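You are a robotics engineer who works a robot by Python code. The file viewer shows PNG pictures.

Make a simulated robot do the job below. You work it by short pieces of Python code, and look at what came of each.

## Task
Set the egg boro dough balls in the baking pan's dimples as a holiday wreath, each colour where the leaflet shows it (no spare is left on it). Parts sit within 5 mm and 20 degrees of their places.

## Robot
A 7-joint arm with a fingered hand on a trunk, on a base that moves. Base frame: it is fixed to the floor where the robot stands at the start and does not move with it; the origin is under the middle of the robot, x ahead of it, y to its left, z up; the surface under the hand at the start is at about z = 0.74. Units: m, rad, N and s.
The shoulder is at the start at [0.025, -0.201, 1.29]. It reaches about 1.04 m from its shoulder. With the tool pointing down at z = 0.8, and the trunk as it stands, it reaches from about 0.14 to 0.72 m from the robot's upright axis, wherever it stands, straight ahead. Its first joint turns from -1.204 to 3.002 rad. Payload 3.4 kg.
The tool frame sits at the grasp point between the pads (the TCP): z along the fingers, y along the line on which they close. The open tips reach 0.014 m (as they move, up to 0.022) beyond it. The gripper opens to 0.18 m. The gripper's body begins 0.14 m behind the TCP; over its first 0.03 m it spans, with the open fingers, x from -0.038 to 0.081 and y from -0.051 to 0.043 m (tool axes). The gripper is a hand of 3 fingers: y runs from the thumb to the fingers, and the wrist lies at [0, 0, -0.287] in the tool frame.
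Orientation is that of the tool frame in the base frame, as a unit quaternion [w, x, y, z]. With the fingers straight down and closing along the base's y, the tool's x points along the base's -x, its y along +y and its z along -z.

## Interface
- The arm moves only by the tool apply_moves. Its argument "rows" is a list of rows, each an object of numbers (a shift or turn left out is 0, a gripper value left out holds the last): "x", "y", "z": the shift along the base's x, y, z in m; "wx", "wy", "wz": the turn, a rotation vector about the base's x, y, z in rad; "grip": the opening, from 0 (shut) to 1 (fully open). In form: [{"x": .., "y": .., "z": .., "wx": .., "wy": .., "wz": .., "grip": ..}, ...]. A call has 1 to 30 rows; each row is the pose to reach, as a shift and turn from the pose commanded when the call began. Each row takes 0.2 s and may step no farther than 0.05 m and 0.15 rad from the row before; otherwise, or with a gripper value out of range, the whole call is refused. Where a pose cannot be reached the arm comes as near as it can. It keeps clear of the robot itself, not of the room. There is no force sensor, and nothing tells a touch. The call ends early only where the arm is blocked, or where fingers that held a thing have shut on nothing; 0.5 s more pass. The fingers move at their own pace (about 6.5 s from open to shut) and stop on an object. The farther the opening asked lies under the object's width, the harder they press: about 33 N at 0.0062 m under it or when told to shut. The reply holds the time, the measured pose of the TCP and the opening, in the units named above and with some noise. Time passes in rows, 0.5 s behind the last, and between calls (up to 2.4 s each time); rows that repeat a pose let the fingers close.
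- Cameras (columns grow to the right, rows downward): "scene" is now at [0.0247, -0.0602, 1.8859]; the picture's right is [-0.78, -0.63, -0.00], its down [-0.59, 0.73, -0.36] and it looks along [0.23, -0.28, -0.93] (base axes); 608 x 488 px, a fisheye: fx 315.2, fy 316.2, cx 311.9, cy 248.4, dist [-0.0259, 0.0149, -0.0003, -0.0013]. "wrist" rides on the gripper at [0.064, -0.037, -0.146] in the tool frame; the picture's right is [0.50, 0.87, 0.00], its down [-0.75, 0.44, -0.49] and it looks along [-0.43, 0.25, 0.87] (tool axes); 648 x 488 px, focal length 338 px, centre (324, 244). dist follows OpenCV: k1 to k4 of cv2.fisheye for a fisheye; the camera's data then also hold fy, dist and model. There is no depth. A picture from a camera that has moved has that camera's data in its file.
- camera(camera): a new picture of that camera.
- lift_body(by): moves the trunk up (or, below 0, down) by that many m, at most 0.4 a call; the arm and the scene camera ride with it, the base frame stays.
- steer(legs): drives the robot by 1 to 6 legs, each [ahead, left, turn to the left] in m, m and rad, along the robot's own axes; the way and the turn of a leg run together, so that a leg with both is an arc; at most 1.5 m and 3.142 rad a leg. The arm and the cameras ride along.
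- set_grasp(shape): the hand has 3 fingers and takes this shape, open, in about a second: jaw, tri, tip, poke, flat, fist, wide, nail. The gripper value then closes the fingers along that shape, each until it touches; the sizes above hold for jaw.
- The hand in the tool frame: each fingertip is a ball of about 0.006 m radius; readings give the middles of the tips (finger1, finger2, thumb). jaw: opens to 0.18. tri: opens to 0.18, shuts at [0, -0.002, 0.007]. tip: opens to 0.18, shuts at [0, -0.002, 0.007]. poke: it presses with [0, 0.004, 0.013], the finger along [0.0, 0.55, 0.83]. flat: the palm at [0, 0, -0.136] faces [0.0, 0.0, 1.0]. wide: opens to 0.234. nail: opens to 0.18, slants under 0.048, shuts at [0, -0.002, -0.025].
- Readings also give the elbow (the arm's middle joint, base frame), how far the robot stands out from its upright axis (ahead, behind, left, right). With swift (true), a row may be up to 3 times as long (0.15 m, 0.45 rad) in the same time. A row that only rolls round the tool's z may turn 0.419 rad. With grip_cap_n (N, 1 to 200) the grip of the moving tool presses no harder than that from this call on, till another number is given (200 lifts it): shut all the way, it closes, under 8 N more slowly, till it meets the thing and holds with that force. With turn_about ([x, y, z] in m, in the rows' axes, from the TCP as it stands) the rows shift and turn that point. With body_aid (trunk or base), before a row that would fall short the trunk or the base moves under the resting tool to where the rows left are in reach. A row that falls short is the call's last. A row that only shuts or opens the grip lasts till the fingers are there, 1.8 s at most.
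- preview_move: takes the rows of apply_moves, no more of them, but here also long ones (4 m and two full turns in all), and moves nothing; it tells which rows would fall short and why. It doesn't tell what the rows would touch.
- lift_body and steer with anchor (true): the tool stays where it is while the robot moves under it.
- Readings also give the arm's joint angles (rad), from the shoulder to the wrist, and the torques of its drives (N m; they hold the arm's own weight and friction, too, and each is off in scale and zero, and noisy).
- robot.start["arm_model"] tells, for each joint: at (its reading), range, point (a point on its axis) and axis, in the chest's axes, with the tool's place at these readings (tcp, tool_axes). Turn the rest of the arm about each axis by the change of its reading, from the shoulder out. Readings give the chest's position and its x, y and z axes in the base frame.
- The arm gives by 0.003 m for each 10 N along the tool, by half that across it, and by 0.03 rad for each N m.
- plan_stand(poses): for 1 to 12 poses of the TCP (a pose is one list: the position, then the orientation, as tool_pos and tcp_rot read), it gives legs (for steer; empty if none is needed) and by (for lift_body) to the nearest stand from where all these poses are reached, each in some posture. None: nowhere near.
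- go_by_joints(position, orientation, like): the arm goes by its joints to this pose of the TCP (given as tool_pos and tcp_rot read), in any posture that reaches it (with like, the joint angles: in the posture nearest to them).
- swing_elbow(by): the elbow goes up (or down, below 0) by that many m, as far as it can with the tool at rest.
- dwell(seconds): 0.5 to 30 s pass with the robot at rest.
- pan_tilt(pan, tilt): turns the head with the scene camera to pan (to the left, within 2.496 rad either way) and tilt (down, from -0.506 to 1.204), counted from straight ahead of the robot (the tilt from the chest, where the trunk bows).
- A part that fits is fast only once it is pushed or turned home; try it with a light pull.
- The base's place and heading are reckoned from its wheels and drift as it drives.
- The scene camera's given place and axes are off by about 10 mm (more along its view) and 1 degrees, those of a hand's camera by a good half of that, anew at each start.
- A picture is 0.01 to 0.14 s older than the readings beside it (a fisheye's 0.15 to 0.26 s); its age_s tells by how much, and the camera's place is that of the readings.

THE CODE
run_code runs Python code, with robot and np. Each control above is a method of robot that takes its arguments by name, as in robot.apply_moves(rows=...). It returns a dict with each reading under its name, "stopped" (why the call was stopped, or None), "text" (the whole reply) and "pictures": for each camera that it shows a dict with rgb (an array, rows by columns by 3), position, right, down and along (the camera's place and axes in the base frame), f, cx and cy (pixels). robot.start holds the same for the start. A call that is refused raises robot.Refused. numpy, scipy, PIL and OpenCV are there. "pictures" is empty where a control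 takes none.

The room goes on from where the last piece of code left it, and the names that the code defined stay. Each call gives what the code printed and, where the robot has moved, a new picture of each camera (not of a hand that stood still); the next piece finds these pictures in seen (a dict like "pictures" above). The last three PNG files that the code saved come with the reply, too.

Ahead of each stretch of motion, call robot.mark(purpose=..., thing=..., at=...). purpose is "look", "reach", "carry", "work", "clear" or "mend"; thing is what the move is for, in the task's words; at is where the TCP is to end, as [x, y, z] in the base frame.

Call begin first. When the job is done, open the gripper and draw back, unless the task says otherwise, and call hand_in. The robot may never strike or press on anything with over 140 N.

Request:
begin()

```text
The code runs in /workdir/runs/start0.
t: 0.0
tool_pos: [0.3206, -0.5714, 1.0203]
tcp_rot: [0.0, 0.0, 1.0, 0.0]
opening: 0.18
shape: jaw
fingertips: [[0.0828, 0.0478, 0.0069], [-0.083, 0.0482, 0.0071], [0.0003, -0.0963, 0.0076]]
joint angles: [1.03, 1.855, -1.107, 1.775, -1.445, 1.468, 1.52]
joint torques: [3.78, 10.61, 8.29, -1.33, 0.56, 0.06, 0.09]
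elbow: [-0.0349, -0.5783, 1.3462]
trunk travel left (down, up): [-0.396, 0.146]
robot x, y, heading: [-0.0006, 0.0026, -0.002]
stands out: [0.413, 0.257, 0.236, 0.684]
chest position: [0.0064, -0.0087, 1.2902]
chest axes: [[0.9999, 0.0001, -0.0171], [0.0, 1.0, 0.0066], [0.0171, -0.0066, 0.9998]]
head pan, tilt: [-0.89, 1.201]
at 0 s; pictures: scene, wrist
```

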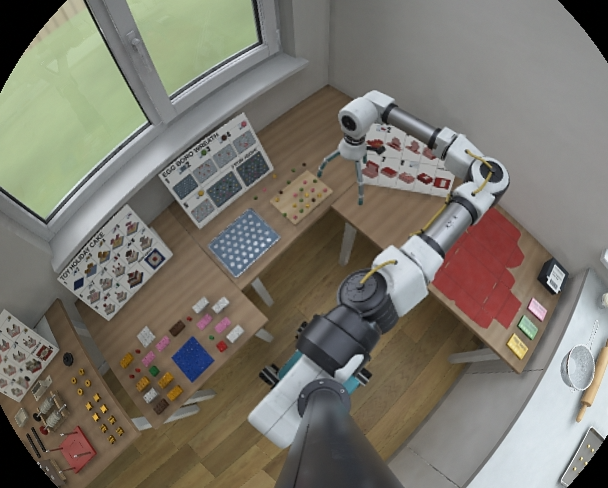

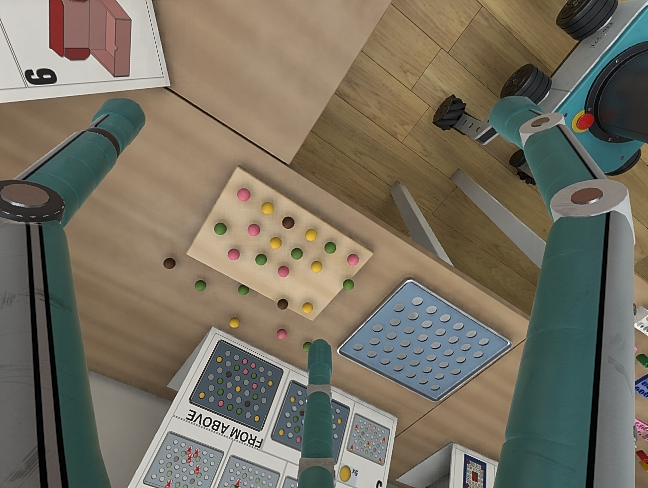

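```python
import cv2
from PIL import Image
s=robot.start
print(s.keys())
for k,v in s['pictures'].items():
    print(k,{a:(b if a!='rgb' else b.shape) for a,b in v.items()})
print(s['arm_model'])
def save(img,name,box=None,sc=3):
    if box is not None:
        x0,y0,x1,y1=box; img=img[y0:y1,x0:x1]
    im=cv2.resize(np.ascontiguousarray(img),None,fx=sc,fy=sc,interpolation=cv2.INTER_CUBIC)
    Image.fromarray(im).save(name)
save(s['pictures']['scene']['rgb'],'a.png',(140,100,360,300),5)
save(s['pictures']['wrist']['rgb'],'b.png',(130,140,540,488),3)
```

```text
dict_keys(['stopped', 'text', 't', 'tool_pos', 'tcp_rot', 'opening', 'shape', 'fingertips', 'joint angles', 'joint torques', 'elbow', 'trunk travel left (down, up)', 'robot x, y, heading', 'stands out', 'chest position', 'chest axes', 'head pan, tilt', 'pictures', 'arm_model'])
scene {'position': array([ 0.0247, -0.0602,  1.8859]), 'right': array([-0.7774, -0.629 , -0.0034]), 'down': array([-0.5866,  0.7269, -0.357 ]), 'along': array([ 0.2271, -0.2755, -0.9341]), 'f': 315.2, 'cx': 311.9, 'cy': 248.4, 'fy': 316.2, 'dist': array([-0.0259,  0.0149, -0.0003, -0.0013]), 'model': 'fisheye', 'age_s': 0.219, 'rgb': (488, 608, 3)}
wrist {'position': array([ 0.256 , -0.6067,  1.1646]), 'right': array([-0.5  ,  0.866,  0.   ]), 'down': array([0.7541, 0.4354, 0.4918]), 'along': array([ 0.4259,  0.2459, -0.8707]), 'f': 338.1, 'cx': 324.0, 'cy': 244.0, 'age_s': 0.028, 'rgb': (488, 648, 3)}
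{'at': [1.0294, 1.85528, -1.10619, 1.77535, -1.44583, 1.46782, 1.52001], 'range': [[-1.15192, 2.96706], [-0.40143, 2.56563], [-2.56563, 2.56563], [0.03491, 2.51327], [-2.86234, 2.86234], [-2.00713, 2.00713], [-3.00197, 3.00197]], 'point': [[0.0188, -0.1175, 0.0014], [0.0188, -0.1924, 0.0019], [-0.009, -0.3031, 0.0193], [-0.0429, -0.5694, 0.0581], [0.069, -0.6071, 0.0528], [0.3127, -0.5532, 0.0315], [0.3136, -0.5539, -0.0235]], 'axis': [[-0.0001, -1.0, 0.0066], [-0.5145, -0.0056, -0.8575], [-0.2408, -0.9588, 0.1507], [0.0911, 0.1323, 0.987], [0.9951, -0.0514, -0.085], [0.0505, 0.9986, -0.0123], [0.0173, -0.0131, -0.9998]], 'slides': [False, False, False, False, False, False, False], 'tcp': [0.3176, -0.557, -0.2557], 'tool_axes': [[-0.9999, -0.0004, -0.0173], [-0.0002, 0.9999, -0.0131], [0.0173, -0.0131, -0.9998]]}
at 0 s; pictures: a.png, b.png
```

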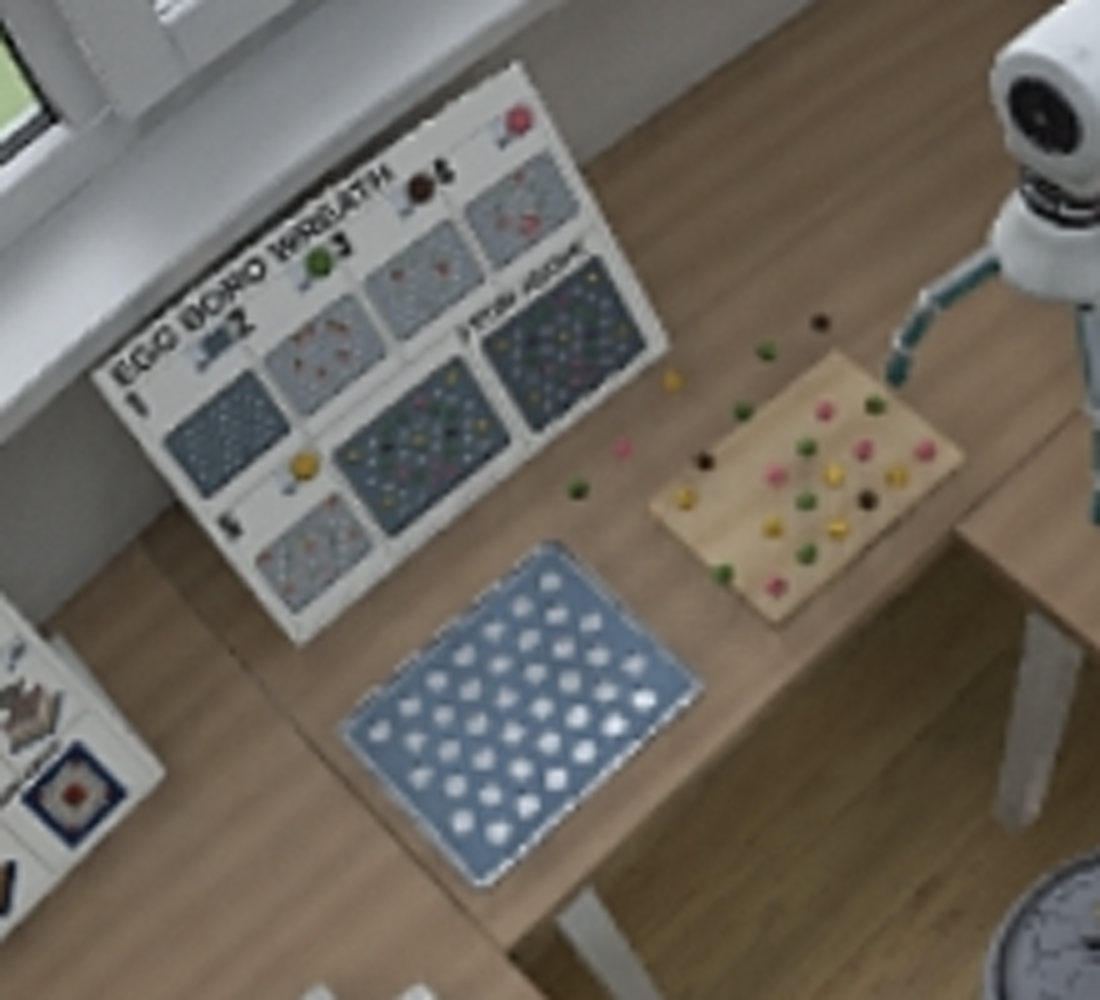

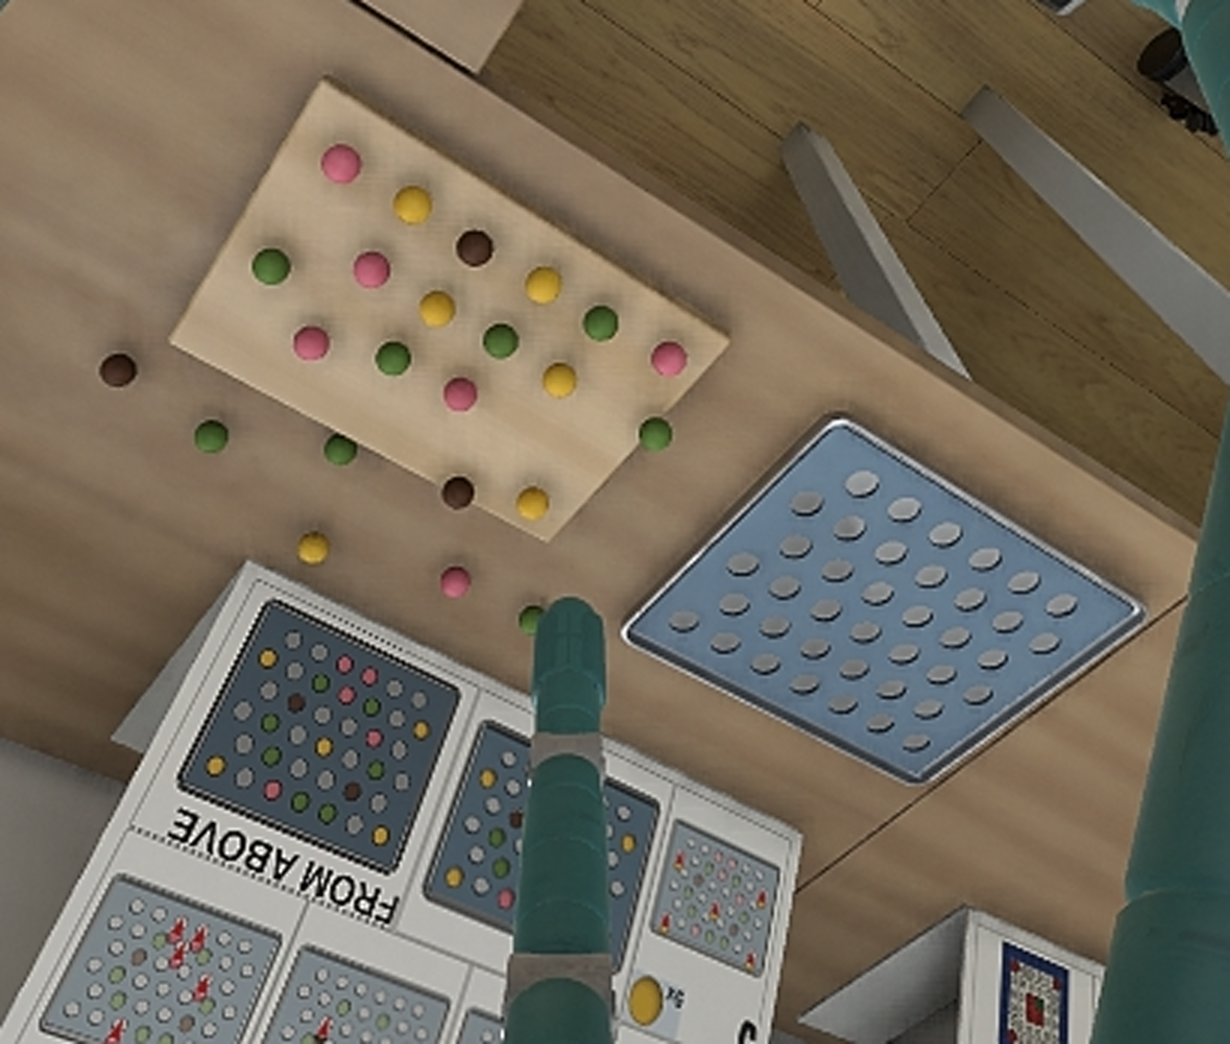

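```python
def ray(c,u,v):
    if c.get('model')=='fisheye':
        K=np.array([[c['f'],0,c['cx']],[0,c['fy'],c['cy']],[0,0,1]])
        p=cv2.fisheye.undistortPoints(np.array([[[u,v]]],float),K,np.array(c['dist'],float))[0,0]
    else:
        p=np.array([(u-c['cx'])/c['f'],(v-c['cy'])/c['f']])
    d=p[0]*np.array(c['right'])+p[1]*np.array(c['down'])+np.array(c['along'])
    return d/np.linalg.norm(d)
def onz(c,u,v,z):
    d=ray(c,u,v);p=np.array(c['position']);return p+d*(z-p[2])/d[2]
def proj(c,P):
    P=np.atleast_2d(P)-np.array(c['position'])
    Q=np.stack([P@np.array(c['right']),P@np.array(c['down']),P@np.array(c['along'])],1)
    if c.get('model')=='fisheye':
        r=np.hypot(Q[:,0],Q[:,1]);th=np.arctan2(r,Q[:,2]);k=c['dist']
        td=th*(1+k[0]*th**2+k[1]*th**4+k[2]*th**6+k[3]*th**8)
        return np.stack([c['cx']+c['f']*td*Q[:,0]/r,c['cy']+c['fy']*td*Q[:,1]/r],1)
    return np.stack([c['cx']+c['f']*Q[:,0]/Q[:,2],c['cy']+c['f']*Q[:,1]/Q[:,2]],1)
def ortho(c,x0,x1,y0,y1,z,res=0.0005):
    # up = +x, right = -y
    xs=np.arange(x1,x0,-res);ys=np.arange(y1,y0,-res)
    X,Y=np.meshgrid(xs,ys,indexing='ij')
    uv=proj(c,np.stack([X.ravel(),Y.ravel(),np.full(X.size,z)],1)).astype(np.float32)
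    return cv2.remap(np.ascontiguousarray(c['rgb']),uv[:,0].reshape(X.shape),uv[:,1].reshape(X.shape),cv2.INTER_CUBIC)
W0=s['pictures']['wrist'];S0=s['pictures']['scene']
# average several stills for less grain
def avgpic(cam,n=6):
    ps=[robot.camera(camera=cam)['pictures'][cam] for i in range(n)]
    c=dict(ps[-1]);c['rgb']=np.mean([p['rgb'].astype(float) for p in ps],0).round().astype(np.uint8)
    for k in ['position','right','down','along']: c[k]=np.mean([p[k] for p in ps],0)
    return c,ps
W0a,ps=avgpic('wrist');S0a,_=avgpic('scene')
for p in ps: print(p['position'],p['along'])
Image.fromarray(ortho(W0a,0.2,0.75,-0.85,0.0,0.75,0.0007)).save('a.png')
Image.fromarray(ortho(S0a,0.2,0.75,-0.85,0.0,0.75,0.0007)).save('b.png')
src=np.array([[399,880],[173,783],[270,594],[466,686]],np.float32)/3+np.array([130,140],np.float32)-1/3
dst=np.array([[100,100],[1000,100],[1000,800],[100,800]],np.float32)
H=cv2.getPerspectiveTransform(src,dst)
Image.fromarray(cv2.warpPerspective(W0a['rgb'],H,(1100,900),flags=cv2.INTER_CUBIC)).save('c.png')
```

```text
[ 0.256  -0.6067  1.1646] [ 0.4259  0.2459 -0.8707]
[ 0.256  -0.6067  1.1646] [ 0.4259  0.2459 -0.8707]
[ 0.256  -0.6067  1.1646] [ 0.4259  0.2459 -0.8707]
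[ 0.256  -0.6067  1.1646] [ 0.4259  0.2459 -0.8707]
[ 0.256  -0.6067  1.1646] [ 0.4259  0.2459 -0.8707]
[ 0.256  -0.6067  1.1646] [ 0.4259  0.2459 -0.8707]
at 0 s; pictures: a.png, b.png, c.png
```

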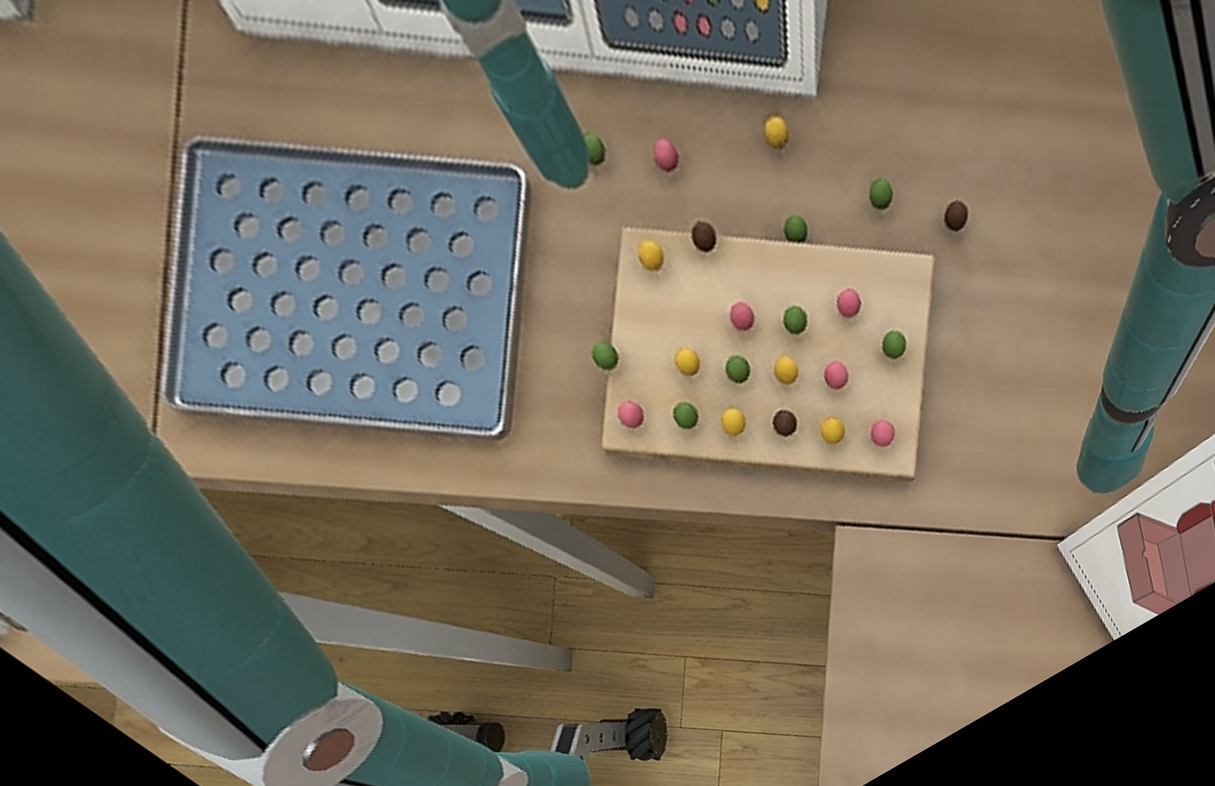

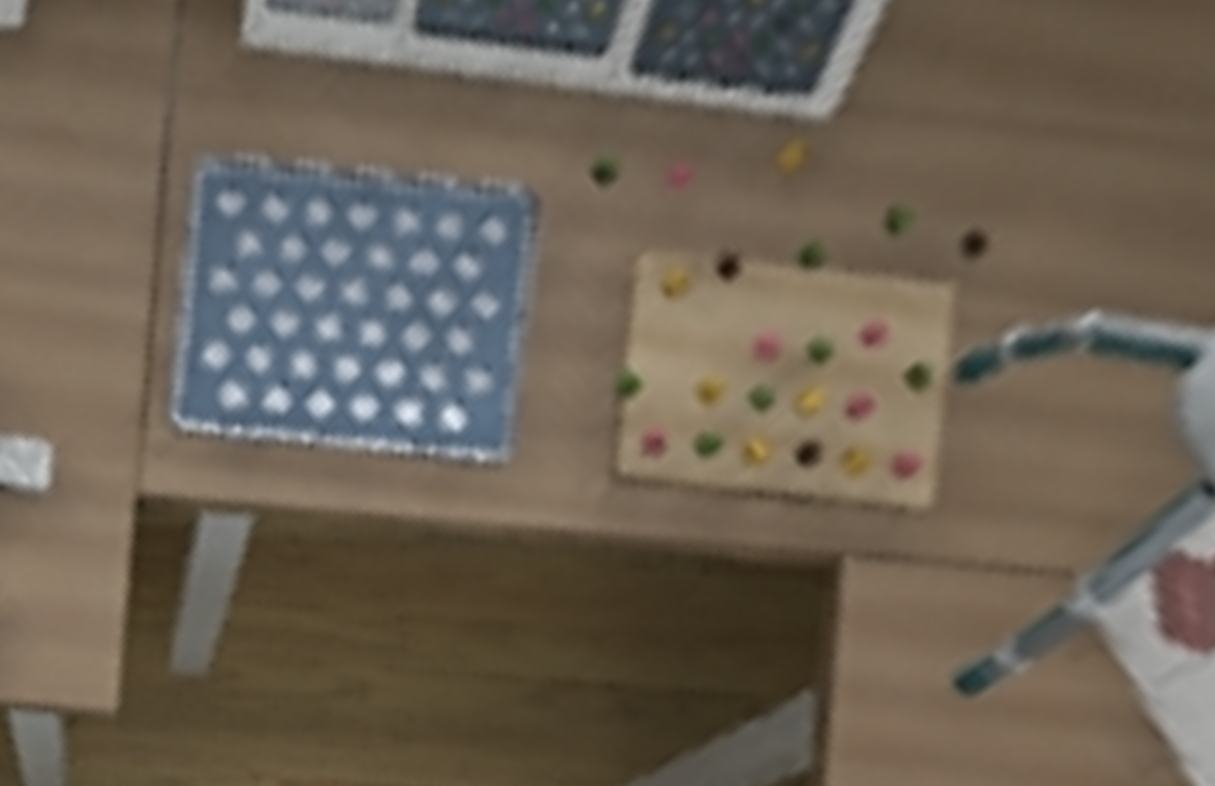

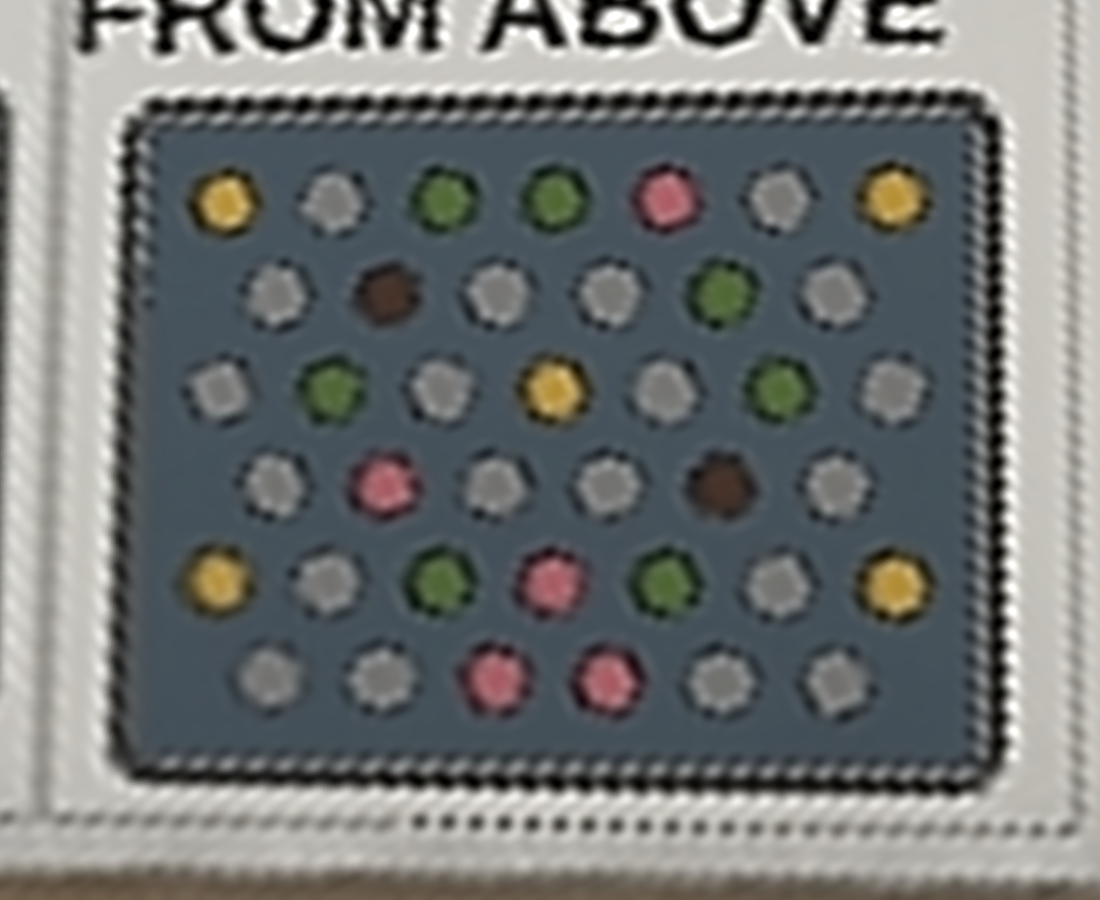

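```python
from scipy.spatial.transform import Rotation as Rot
from scipy.optimize import least_squares
def o2b(px,py): return np.array([0.75-py*0.0007,-px*0.0007,0.75])
balls0={'G0':(593,150),'G1':(880,193),'G2':(795,229),'G3':(795,320),'G4':(893,344),'G5':(604,355),'G6':(737,369),'G7':(685,414),
'B0':(704,236),'B1':(955,216),'B2':(785,423),
'P0':(665,154),'P1':(742,316),'P2':(848,303),'P3':(835,375),'P4':(630,414),'P5':(882,433),
'Y0':(776,131),'Y1':(650,255),'Y2':(687,361),'Y3':(786,370),'Y4':(733,421),'Y5':(832,430)}
ballsS={'G0':(603,172),'G1':(898,219),'G2':(811,255),'G3':(819,350),'G4':(918,376),'G5':(627,384),'G6':(761,398),'G7':(708,444),
'B0':(728,266),'B1':(973,243),'B2':(809,454),
'P0':(680,176),'P1':(767,347),'P2':(873,334),'P3':(860,406),'P4':(653,442),'P5':(906,465),
'Y0':(792,156),'Y1':(675,283),'Y2':(710,391),'Y3':(810,400),'Y4':(756,451),'Y5':(856,461)}
def tri(rs):
    A=np.zeros((3,3));b=np.zeros(3)
    for p,d in rs:
        M=np.eye(3)-np.outer(d,d);A+=M;b+=M@p
    return np.linalg.solve(A,b)
for k in balls0:
    a=o2b(*balls0[k]);b=o2b(*ballsS[k])
    da=a-W0['position'];db=b-S0['position']
    P=tri([(W0['position'],da/np.linalg.norm(da)),(S0['position'],db/np.linalg.norm(db))])
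    print(k,a.round(3),b.round(3),P.round(3))
def quat(yaw):
    q=(Rot.from_rotvec([0,0,yaw])*Rot.from_quat([0,1,0,0])).as_quat();return [q[3],q[0],q[1],q[2]]
for yaw in [np.radians(25),np.radians(-35)]:
    for k in ['G0','G1','G2','G4','B0','B1','P0','Y0','P5']:
        a=o2b(*balls0[k]);
        print(k,robot.plan_stand(poses=[list(a)+quat(yaw)])['text'])
    print(robot.plan_stand(poses=[list(o2b(*p))+quat(yaw) for p in [(229,186),(486,208),(215,336),(448,393)]])['text'])
save(W0a['rgb'][::-1,::-1],'a.png',(230,0,530,180),4)
save(W0a['rgb'],'b.png',(150,160,390,370),5)
```

```text
G0 [ 0.645 -0.415  0.75 ] [ 0.63  -0.422  0.75 ] [ 0.627 -0.42   0.763]
G1 [ 0.615 -0.616  0.75 ] [ 0.597 -0.629  0.75 ] [ 0.582 -0.614  0.784]
G2 [ 0.59  -0.556  0.75 ] [ 0.572 -0.568  0.75 ] [ 0.563 -0.558  0.777]
G3 [ 0.526 -0.556  0.75 ] [ 0.505 -0.573  0.75 ] [ 0.495 -0.56   0.788]
G4 [ 0.509 -0.625  0.75 ] [ 0.487 -0.643  0.75 ] [ 0.473 -0.621  0.8  ]
G5 [ 0.502 -0.423  0.75 ] [ 0.481 -0.439  0.75 ] [ 0.479 -0.433  0.774]
G6 [ 0.492 -0.516  0.75 ] [ 0.471 -0.533  0.75 ] [ 0.466 -0.522  0.782]
G7 [ 0.46 -0.48  0.75] [ 0.439 -0.496  0.75 ] [ 0.438 -0.488  0.778]
B0 [ 0.585 -0.493  0.75 ] [ 0.564 -0.51   0.75 ] [ 0.554 -0.5    0.781]
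B1 [ 0.599 -0.668  0.75 ] [ 0.58  -0.681  0.75 ] [ 0.562 -0.661  0.791]
B2 [ 0.454 -0.55   0.75 ] [ 0.432 -0.566  0.75 ] [ 0.428 -0.553  0.786]
P0 [ 0.642 -0.465  0.75 ] [ 0.627 -0.476  0.75 ] [ 0.62  -0.471  0.769]
P1 [ 0.529 -0.519  0.75 ] [ 0.507 -0.537  0.75 ] [ 0.499 -0.525  0.785]
P2 [ 0.538 -0.594  0.75 ] [ 0.516 -0.611  0.75 ] [ 0.502 -0.593  0.794]
P3 [ 0.488 -0.584  0.75 ] [ 0.466 -0.602  0.75 ] [ 0.456 -0.585  0.792]
P4 [ 0.46  -0.441  0.75 ] [ 0.441 -0.457  0.75 ] [ 0.44  -0.451  0.774]
P5 [ 0.447 -0.617  0.75 ] [ 0.424 -0.634  0.75 ] [ 0.417 -0.614  0.796]
Y0 [ 0.658 -0.543  0.75 ] [ 0.641 -0.554  0.75 ] [ 0.63  -0.546  0.775]
Y1 [ 0.572 -0.455  0.75 ] [ 0.552 -0.472  0.75 ] [ 0.544 -0.465  0.779]
Y2 [ 0.497 -0.481  0.75 ] [ 0.476 -0.497  0.75 ] [ 0.472 -0.489  0.779]
Y3 [ 0.491 -0.55   0.75 ] [ 0.47  -0.567  0.75 ] [ 0.463 -0.554  0.786]
Y4 [ 0.455 -0.513  0.75 ] [ 0.434 -0.529  0.75 ] [ 0.432 -0.519  0.78 ]
Y5 [ 0.449 -0.582  0.75 ] [ 0.427 -0.599  0.75 ] [ 0.422 -0.583  0.79 ]
G0 legs: [[0.075, 0.0, 0.0]]
by: -0.1
G1 legs: [[0.075, -0.075, 0.0]]
by: -0.2
G2 legs: [[0.15, 0.0, 0.0]]
by: 0.0
G4 legs: [[0.075, -0.075, 0.0]]
by: 0.0
B0 legs: []
by: -0.2
B1 legs: [[0.075, -0.075, 0.0]]
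by: -0.2
P0 legs: [[0.075, 0.0, 0.0]]
by: -0.1
Y0 legs: [[0.15, -0.075, 0.0]]
by: 0.0
P5 legs: []
by: -0.1
legs: []
by: -0.1
G0 legs: [[0.075, 0.0, 0.0]]
by: -0.1
G1 legs: [[0.075, -0.075, 0.0]]
by: -0.2
G2 legs: [[0.15, 0.0, 0.0]]
by: 0.0
G4 legs: [[0.075, -0.075, 0.0]]
by: 0.0
B0 legs: []
by: -0.2
B1 legs: [[0.075, -0.075, 0.0]]
by: -0.2
P0 legs: [[0.075, 0.0, 0.0]]
by: -0.1
Y0 legs: [[0.15, -0.075, 0.0]]
by: 0.0
P5 legs: []
by: -0.1
legs: []
by: -0.1
at 0 s; pictures: scene, wrist, a.png, b.png
```

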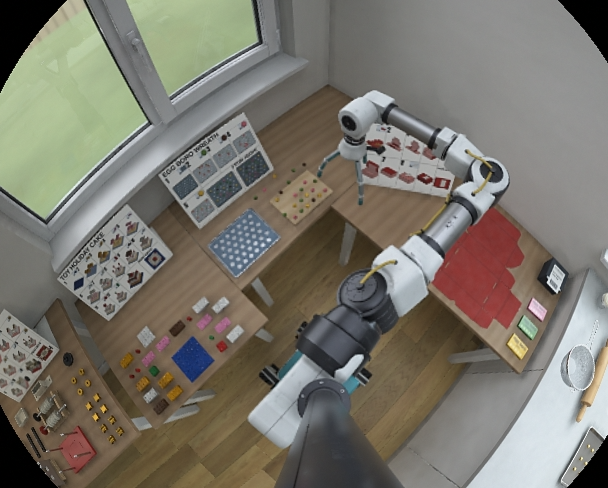

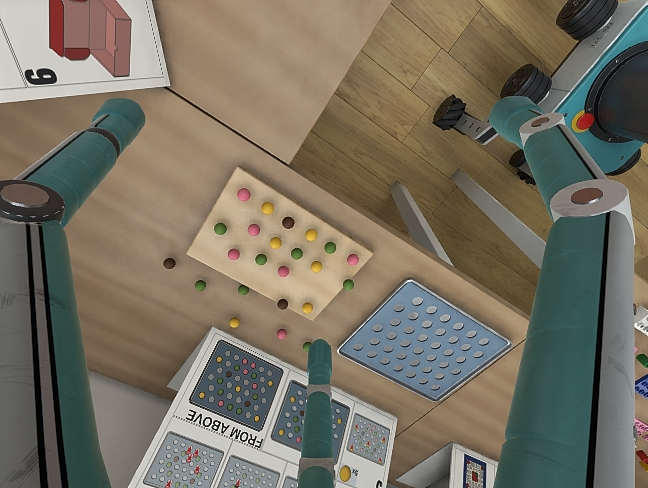

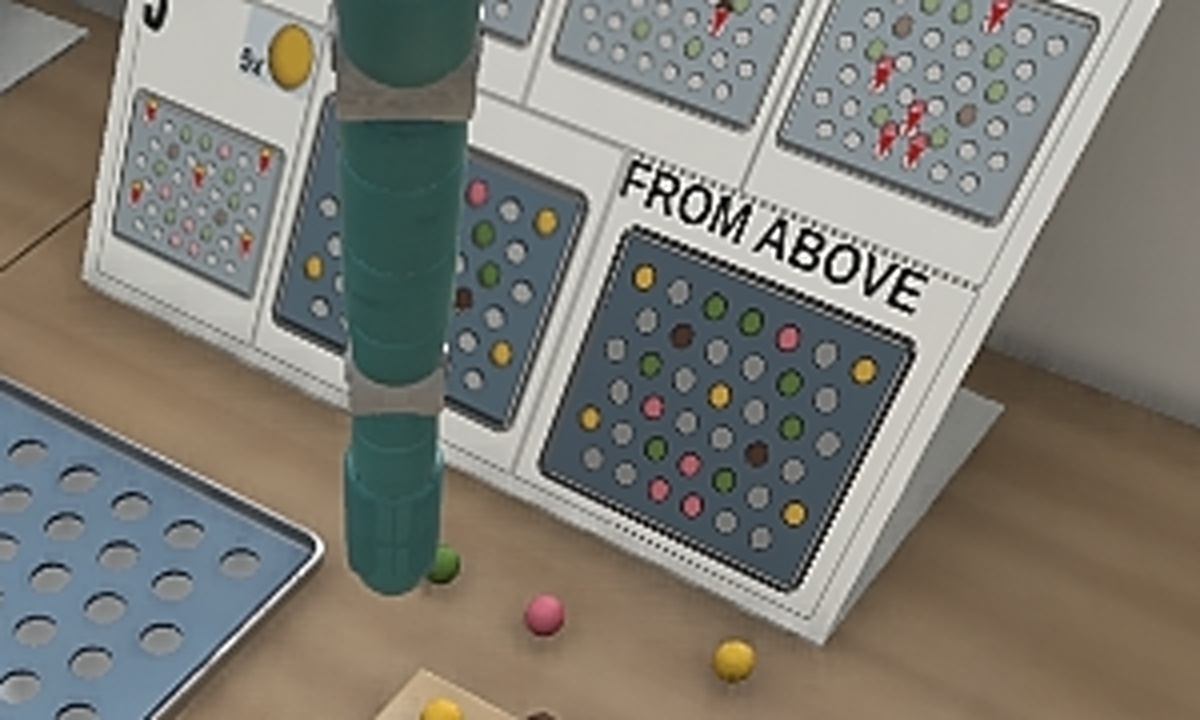

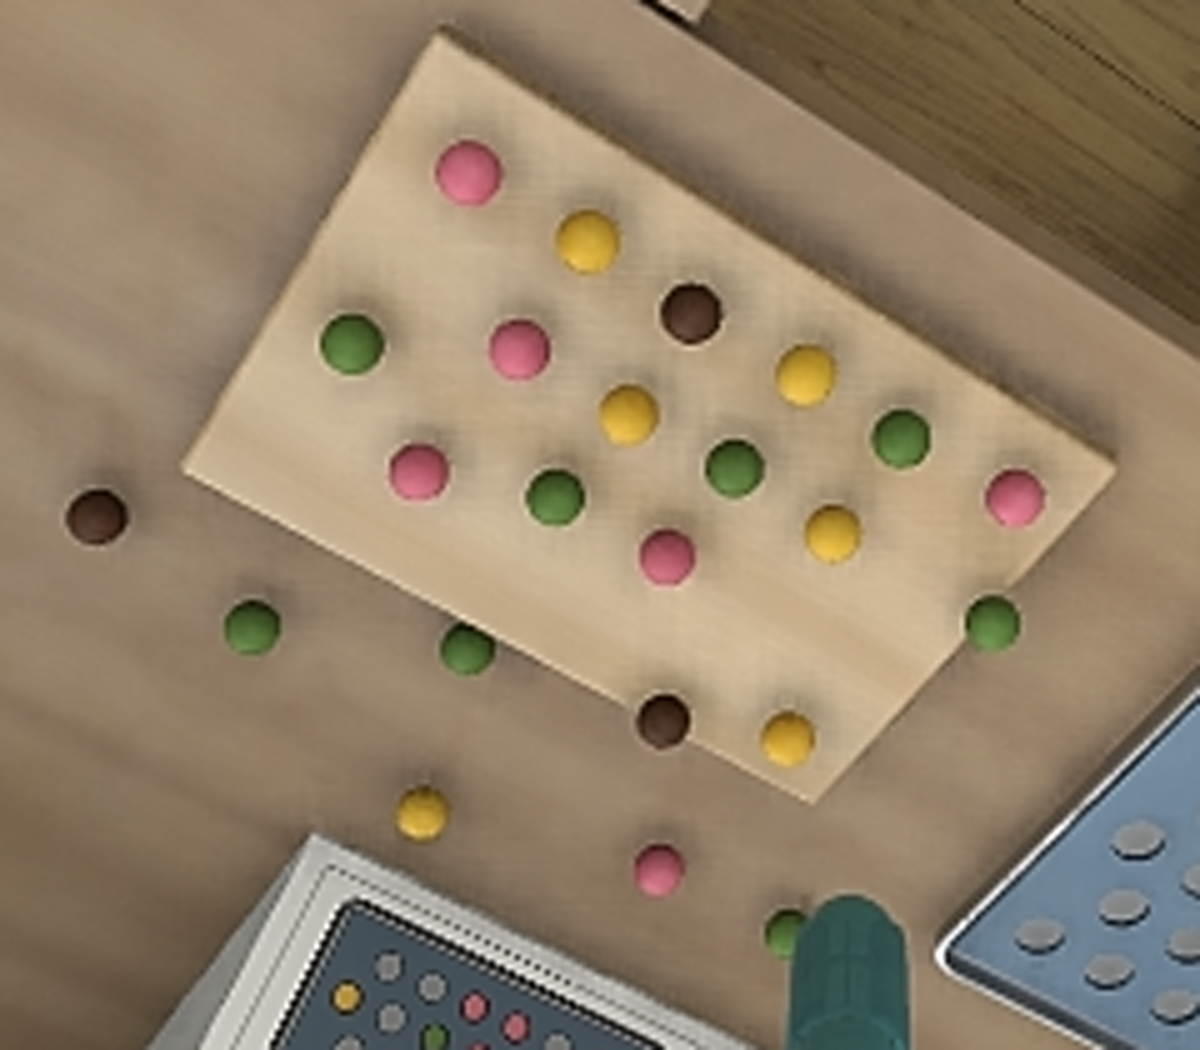

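```python
def grid(img,x0,x1,y0,y1,res,step=0.1):
    img=img.copy()
    for x in np.arange(np.ceil(x0/step)*step,x1,step):
        r=int((x1-x)/res);cv2.line(img,(0,r),(img.shape[1],r),(255,255,0),1);cv2.putText(img,'%.2f'%x,(2,r-2),0,0.4,(255,255,255))
    for y in np.arange(np.ceil(y0/step)*step,y1,step):
        c=int((y1-y)/res);cv2.line(img,(c,0),(c,img.shape[0]),(255,255,0),1);cv2.putText(img,'%.2f'%y,(c+2,12),0,0.4,(255,255,255))
    return img
a=(-0.4,0.8,-1.0,0.5)
Image.fromarray(grid(ortho(S0a,*a,0.0,0.0015),*a,0.0015)).save('a.png')
Image.fromarray(grid(ortho(W0a,*a,0.0,0.0015),*a,0.0015)).save('b.png')
Image.fromarray(grid(ortho(S0a,*a,0.74,0.0015),*a,0.0015)).save('c.png')
need=['G0','G1','G3','G4','G5','G7','B0','P4','P5','Y1']
for yaw in [25,-35]:
    poses=[list(o2b(*balls0[k]))+quat(np.radians(yaw)) for k in ['G0','G1','G4','B0','P4','P5']]+[list(o2b(*p))+quat(np.radians(yaw)) for p in [(229,186),(486,208),(215,336),(448,393)]]
    print(robot.plan_stand(poses=poses)['text'])
```

```text
legs: [[0.15, -0.075, 0.0]]
by: 0.0
legs: [[0.15, -0.075, 0.0]]
by: 0.0
at 0 s; pictures: scene, wrist, a.png, b.png, c.png
```

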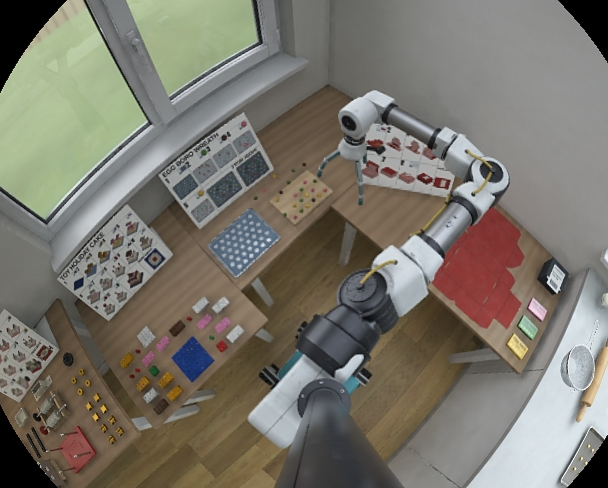

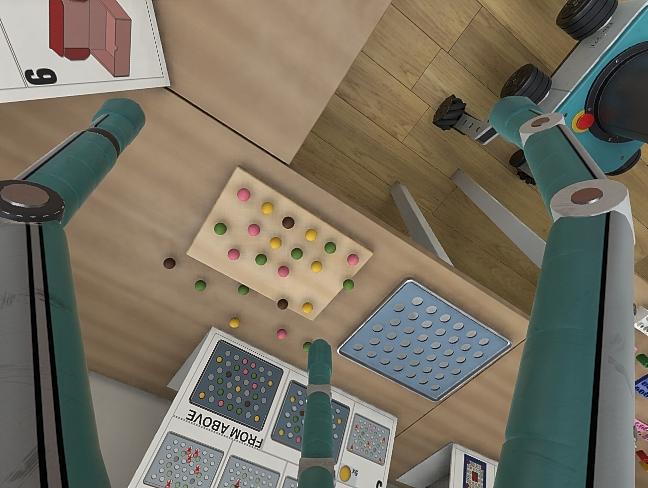

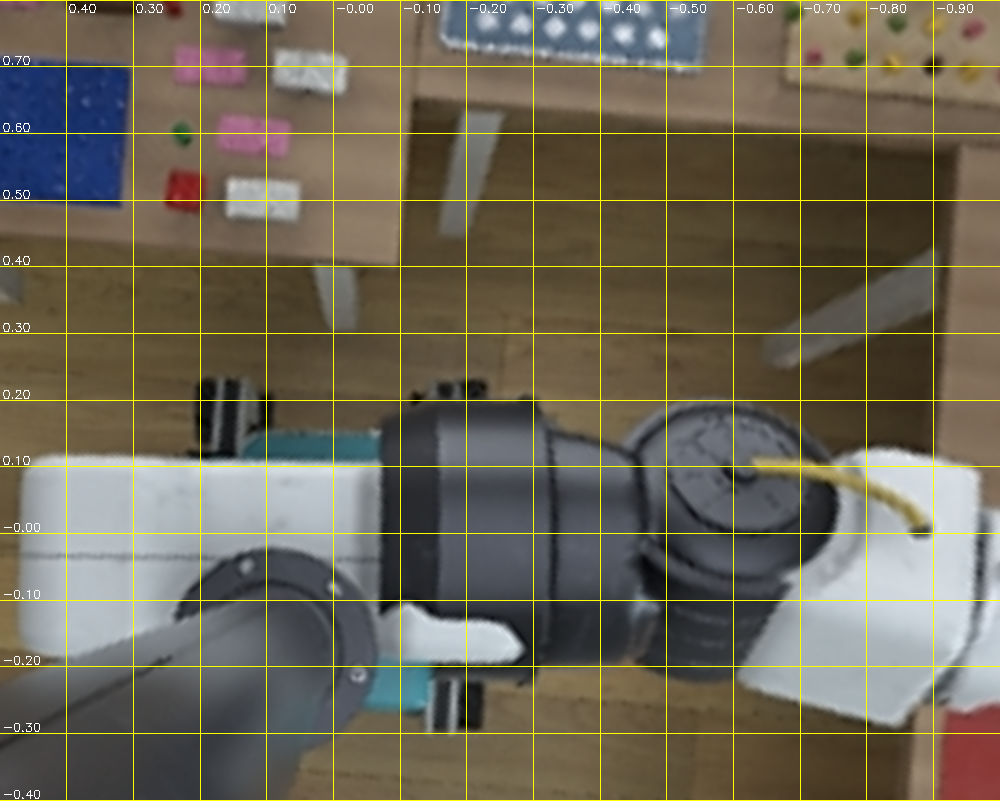

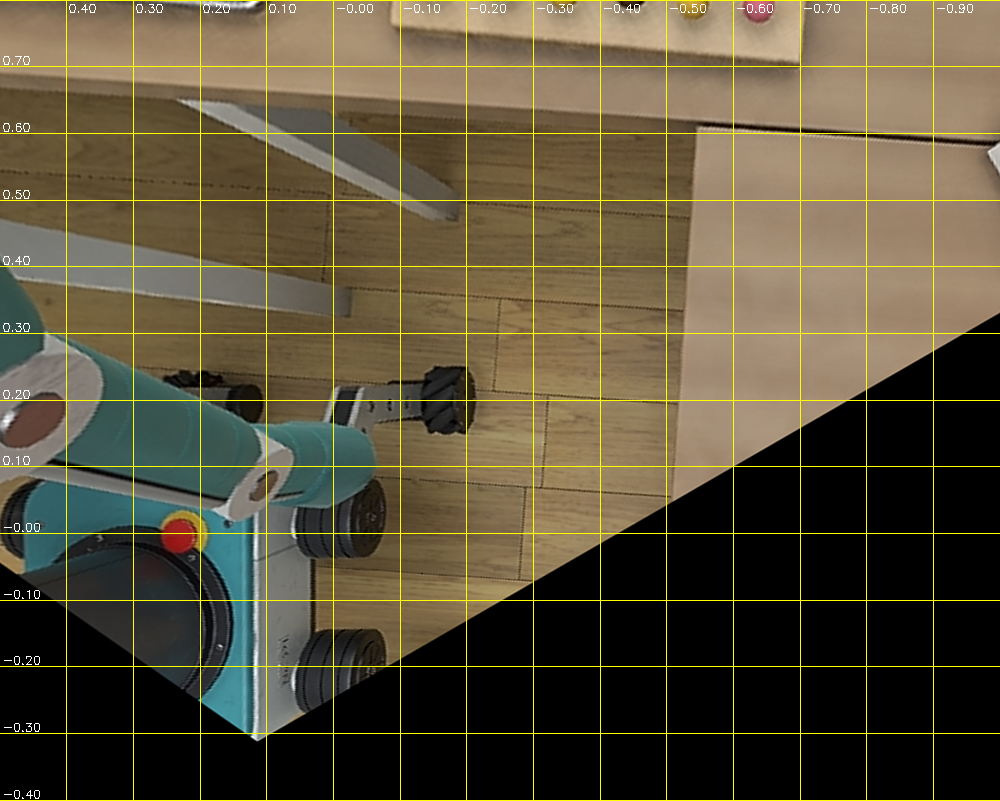

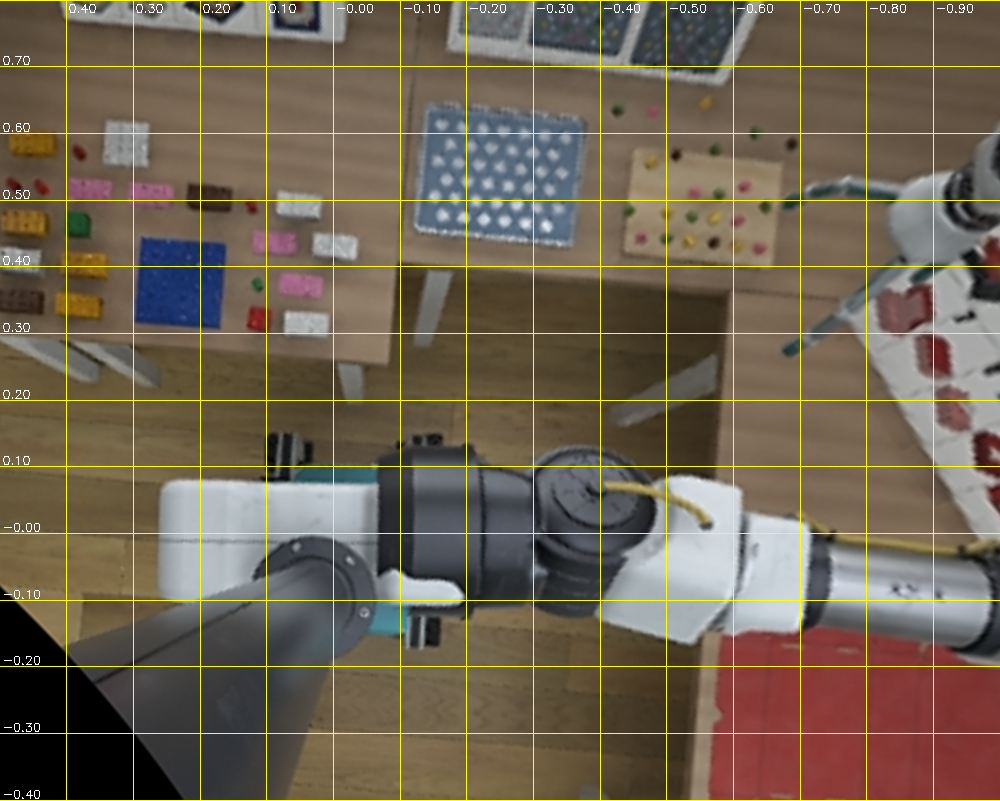

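```python
for uv in [(330,86),(572,272),(520,374),(500,208),(332,208)]:
    print(uv,onz(S0,*uv,0.74).round(3))
# leaflet: bottom corners and top corners for several heights
for uv in [(200,228),(273,169)]: print('bot',onz(S0,*uv,0.74).round(3))
for uv in [(159,175),(243,113)]:
    print('top',[onz(S0,*uv,z).round(3) for z in (0.95,1.0,1.05)])
print(robot.preview_move(rows=[dict(x=0.15,y=0.09,z=-0.1,wz=0.43),dict(x=0.15,y=0.09,z=-0.27,wz=0.43)])['text'])
# as if the base stood at (0.025,-0.17)
p0=np.array(s['tool_pos'])
for yaw in (0.43,-0.61):
  for P in [(0.62,-0.16),(0.645,-0.415),(0.615,-0.616),(0.515,-0.15)]:
    d=np.array([P[0]-0.025,P[1]+0.17,0.75])-p0
    print(yaw,P,robot.preview_move(rows=[dict(x=d[0],y=d[1],z=d[2]+0.08,wz=yaw),dict(x=d[0],y=d[1],z=d[2],wz=yaw)])['text'])
```

```text
(330, 86) [ 0.826 -1.203  0.74 ]
(572, 272) [-0.79  -1.118  0.74 ]
(520, 374) [-0.722 -0.508  0.74 ]
(500, 208) [-0.265 -1.12   0.74 ]
(332, 208) [ 0.351 -0.588  0.74 ]
bot [ 0.726 -0.174  0.74 ]
bot [ 0.675 -0.582  0.74 ]
top [array([ 0.917, -0.197,  0.95 ]), array([ 0.87, -0.19,  1.  ]), array([ 0.822, -0.183,  1.05 ])]
top [array([ 0.863, -0.628,  0.95 ]), array([ 0.819, -0.598,  1.   ]), array([ 0.774, -0.568,  1.05 ])]
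every row is in reach
fingertips at the last pose, as now bent (base frame): [[0.374, -0.47, 0.745], [0.525, -0.401, 0.745], [0.509, -0.567, 0.745]]
0.43 (0.62, -0.16) every row is in reach
fingertips at the last pose, as now bent (base frame): [[0.498, 0.021, 0.744], [0.649, 0.09, 0.744], [0.634, -0.075, 0.745]]
0.43 (0.645, -0.415) every row is in reach
fingertips at the last pose, as now bent (base frame): [[0.523, -0.234, 0.744], [0.674, -0.165, 0.744], [0.659, -0.33, 0.745]]
0.43 (0.615, -0.616) every row is in reach
fingertips at the last pose, as now bent (base frame): [[0.493, -0.435, 0.744], [0.644, -0.366, 0.744], [0.629, -0.531, 0.745]]
0.43 (0.515, -0.15) every row is in reach
fingertips at the last pose, as now bent (base frame): [[0.393, 0.031, 0.744], [0.544, 0.1, 0.744], [0.529, -0.065, 0.745]]
-0.61 (0.62, -0.16) every row is in reach
fingertips at the last pose, as now bent (base frame): [[0.553, 0.099, 0.744], [0.689, 0.004, 0.744], [0.539, -0.067, 0.745]]
-0.61 (0.645, -0.415) every row is in reach
fingertips at the last pose, as now bent (base frame): [[0.578, -0.156, 0.744], [0.714, -0.251, 0.744], [0.564, -0.322, 0.745]]
-0.61 (0.615, -0.616) every row is in reach
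fingertips at the last pose, as now bent (base frame): [[0.548, -0.357, 0.744], [0.684, -0.452, 0.744], [0.534, -0.523, 0.745]]
-0.61 (0.515, -0.15) every row is in reach
fingertips at the last pose, as now bent (base frame): [[0.448, 0.109, 0.744], [0.584, 0.014, 0.744], [0.434, -0.057, 0.745]]
at 0 s; pictures: scene, wrist
```

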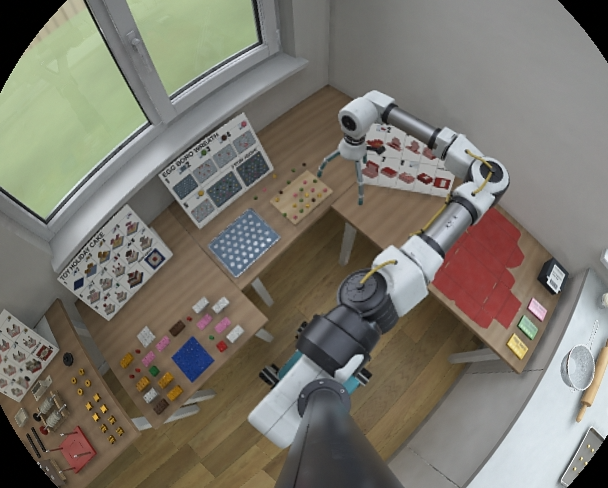

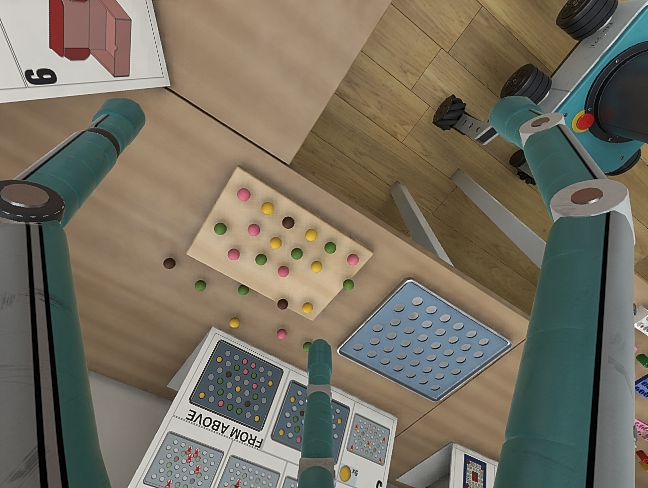

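```python
robot.mark(purpose='reach',thing='green dough ball',at=[0.3206,-0.5714,1.0203])
r=robot.steer(legs=[[0.025,-0.17,0.0]],anchor=True)
print(r['text']);print(r['pictures'].keys())
```

```text
t: 4.3
tool_pos: [0.3207, -0.5711, 1.0207]
tcp_rot: [-0.001, 0.0, 1.0, 0.0]
opening: 0.18
shape: jaw
fingertips: [[0.0828, 0.0478, 0.0069], [-0.083, 0.0482, 0.0071], [0.0003, -0.0963, 0.0076]]
joint angles: [1.03, 1.765, -1.019, 2.208, -1.491, 1.517, 2.04]
joint torques: [4.6, 8.58, 7.37, -1.18, 0.66, 0.17, 0.07]
elbow: [0.016, -0.7539, 1.328]
trunk travel left (down, up): [-0.396, 0.146]
robot x, y, heading: [0.0276, -0.1697, -0.008]
stands out: [0.388, 0.271, 0.26, 0.666]
chest position: [0.0319, -0.177, 1.2902]
chest axes: [[0.9999, -0.0008, -0.0173], [0.0009, 1.0, 0.0063], [0.0173, -0.0063, 0.9998]]
head pan, tilt: [-0.89, 1.201]
dict_keys([])
at 4 s; pictures: scene, wrist
```

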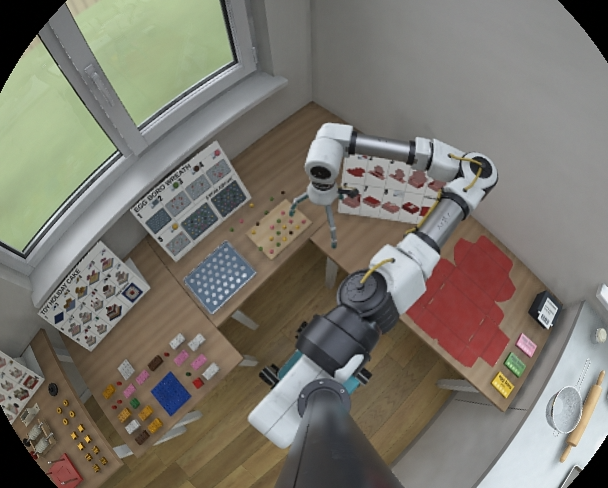

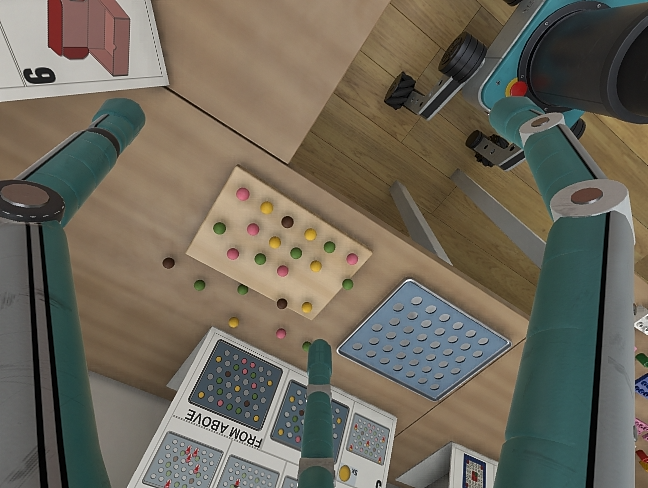

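```python
LOG=[]
def rec(r,tag,pic=None):
    c=pic or r['pictures'].get('wrist')
    if c is None:
        r2=robot.camera(camera='wrist');c=r2['pictures']['wrist']
    LOG.append(dict(tag=tag,c=c,r={k:v for k,v in r.items() if k not in('pictures','text')},cmd=CMD['p'].copy(),yaw=CMD['yaw'],scene=r['pictures'].get('scene')))
    return LOG[-1]
CMD=dict(p=np.array([0.3206,-0.5712,1.0205]),yaw=0.0,g=1.0)
rec(r,'start',seen['wrist'])
def send(pts,tag,**kw):
    # pts: list of (pos,yaw,grip)
    rows=[]
    for p,yaw,g in pts:
        d=np.array(p)-CMD['p']
        row=dict(x=float(d[0]),y=float(d[1]),z=float(d[2]),wz=float(yaw-CMD['yaw']))
        if g is not None: row['grip']=float(g)
        rows.append(row)
    r=robot.apply_moves(rows=rows,**kw)
    CMD['p']=np.array(pts[-1][0],float);CMD['yaw']=pts[-1][1]
    for p,yaw,g in pts:
        if g is not None: CMD['g']=g
    rec(r,tag)
    print(tag,'t',r['t'],'cmd',CMD['p'].round(4),'got',r['tool_pos'],r['tcp_rot'],'open',r['opening'],'stopped',r['stopped'])
    return r
def line(p,yaw,g,n,ease=True):
    out=[]
    for i in range(1,n+1):
        t=i/n
        if ease: t=0.5*t+0.5*(t*t*(3-2*t))
        out.append((CMD['p']+(np.array(p)-CMD['p'])*t,CMD['yaw']+(yaw-CMD['yaw'])*t,g))
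    return out
Y0=np.radians(25)
robot.mark(purpose='reach',thing='green dough ball',at=[0.497,-0.427,0.765])
r=send(line([0.43,-0.482,0.92],0.25,0.2,10),'in1')
print(r['text'],r['pictures'].keys())
r=send(line([0.485,-0.437,0.84],Y0,0.2,8),'in2')
print(r['text'])
save(LOG[-2]['c']['rgb'],'a.png',sc=2);save(LOG[-1]['c']['rgb'],'b.png',sc=2)
for L in LOG: print({k:v for k,v in L['c'].items() if k!='rgb'})
```

```text
in1 t 7.5 cmd [ 0.43  -0.482  0.92 ] got [0.4292, -0.4805, 0.9205] [0.0, -0.125, 0.992, 0.001] open 0.035 stopped None
t: 7.5
tool_pos: [0.4292, -0.4805, 0.9205]
tcp_rot: [0.0, -0.125, 0.992, 0.001]
opening: 0.035
shape: jaw
fingertips: [[0.0209, 0.0114, 0.0073], [-0.0214, 0.0124, 0.008], [-0.0004, -0.0241, 0.0085]]
joint angles: [0.969, 1.264, -1.061, 2.005, -1.772, 1.567, 2.018]
joint torques: [12.04, 8.56, 7.96, 1.51, 0.64, 0.15, 0.14]
elbow: [0.1792, -0.7294, 1.2201]
joints allow a turn about the tool's z of: [0.873, -4.887]
trunk travel left (down, up): [-0.396, 0.146]
robot x, y, heading: [0.0276, -0.1697, -0.008]
stands out: [0.493, 0.271, 0.26, 0.645]
chest position: [0.0336, -0.1762, 1.2891]
chest axes: [[0.9998, -0.0008, -0.0182], [0.0009, 1.0, 0.0055], [0.0181, -0.0055, 0.9998]]
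head pan, tilt: [-0.89, 1.201] dict_keys([])
in2 t 9.6 cmd [ 0.485 -0.437  0.84 ] got [0.4832, -0.4354, 0.8421] [0.0, -0.216, 0.976, -0.001] open 0.035 stopped None
t: 9.6
tool_pos: [0.4832, -0.4354, 0.8421]
tcp_rot: [0.0, -0.216, 0.976, -0.001]
opening: 0.035
shape: jaw
fingertips: [[0.0209, 0.0114, 0.0073], [-0.0214, 0.0124, 0.008], [-0.0004, -0.0241, 0.0085]]
joint angles: [0.951, 1.033, -1.161, 1.796, -1.915, 1.499, 1.845]
joint torques: [14.18, 6.22, 7.69, 2.47, 0.5, 0.04, 0.11]
elbow: [0.2348, -0.6866, 1.1695]
joints allow a turn about the tool's z of: [1.222, -4.887]
trunk travel left (down, up): [-0.396, 0.146]
robot x, y, heading: [0.0276, -0.1697, -0.008]
stands out: [0.551, 0.271, 0.26, 0.603]
chest position: [0.0333, -0.1758, 1.2901]
chest axes: [[0.9998, -0.0009, -0.0183], [0.001, 1.0, 0.0051], [0.0183, -0.0051, 0.9998]]
head pan, tilt: [-0.89, 1.201]
{'position': array([ 0.2562, -0.6064,  1.165 ]), 'right': array([-0.4989,  0.8666,  0.0009]), 'down': array([0.7551, 0.4342, 0.4912]), 'along': array([ 0.4253,  0.2459, -0.871 ]), 'f': 338.1, 'cx': 324.0, 'cy': 244.0, 'age_s': 0.042}
{'position': array([ 0.3757, -0.532 ,  1.0668]), 'right': array([-0.699 ,  0.7152,  0.0019]), 'down': array([0.6228, 0.6074, 0.4931]), 'along': array([ 0.3514,  0.3458, -0.87  ]), 'f': 338.1, 'cx': 324.0, 'cy': 244.0, 'age_s': 0.042}
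{'position': array([ 0.4408, -0.4956,  0.9861]), 'right': array([-8.184e-01,  5.747e-01, -1.000e-04]), 'down': array([0.5009, 0.7134, 0.4901]), 'along': array([ 0.2818,  0.401 , -0.8717]), 'f': 338.1, 'cx': 324.0, 'cy': 244.0, 'age_s': 0.019}
at 10 s; pictures: scene, wrist, a.png, b.png
```

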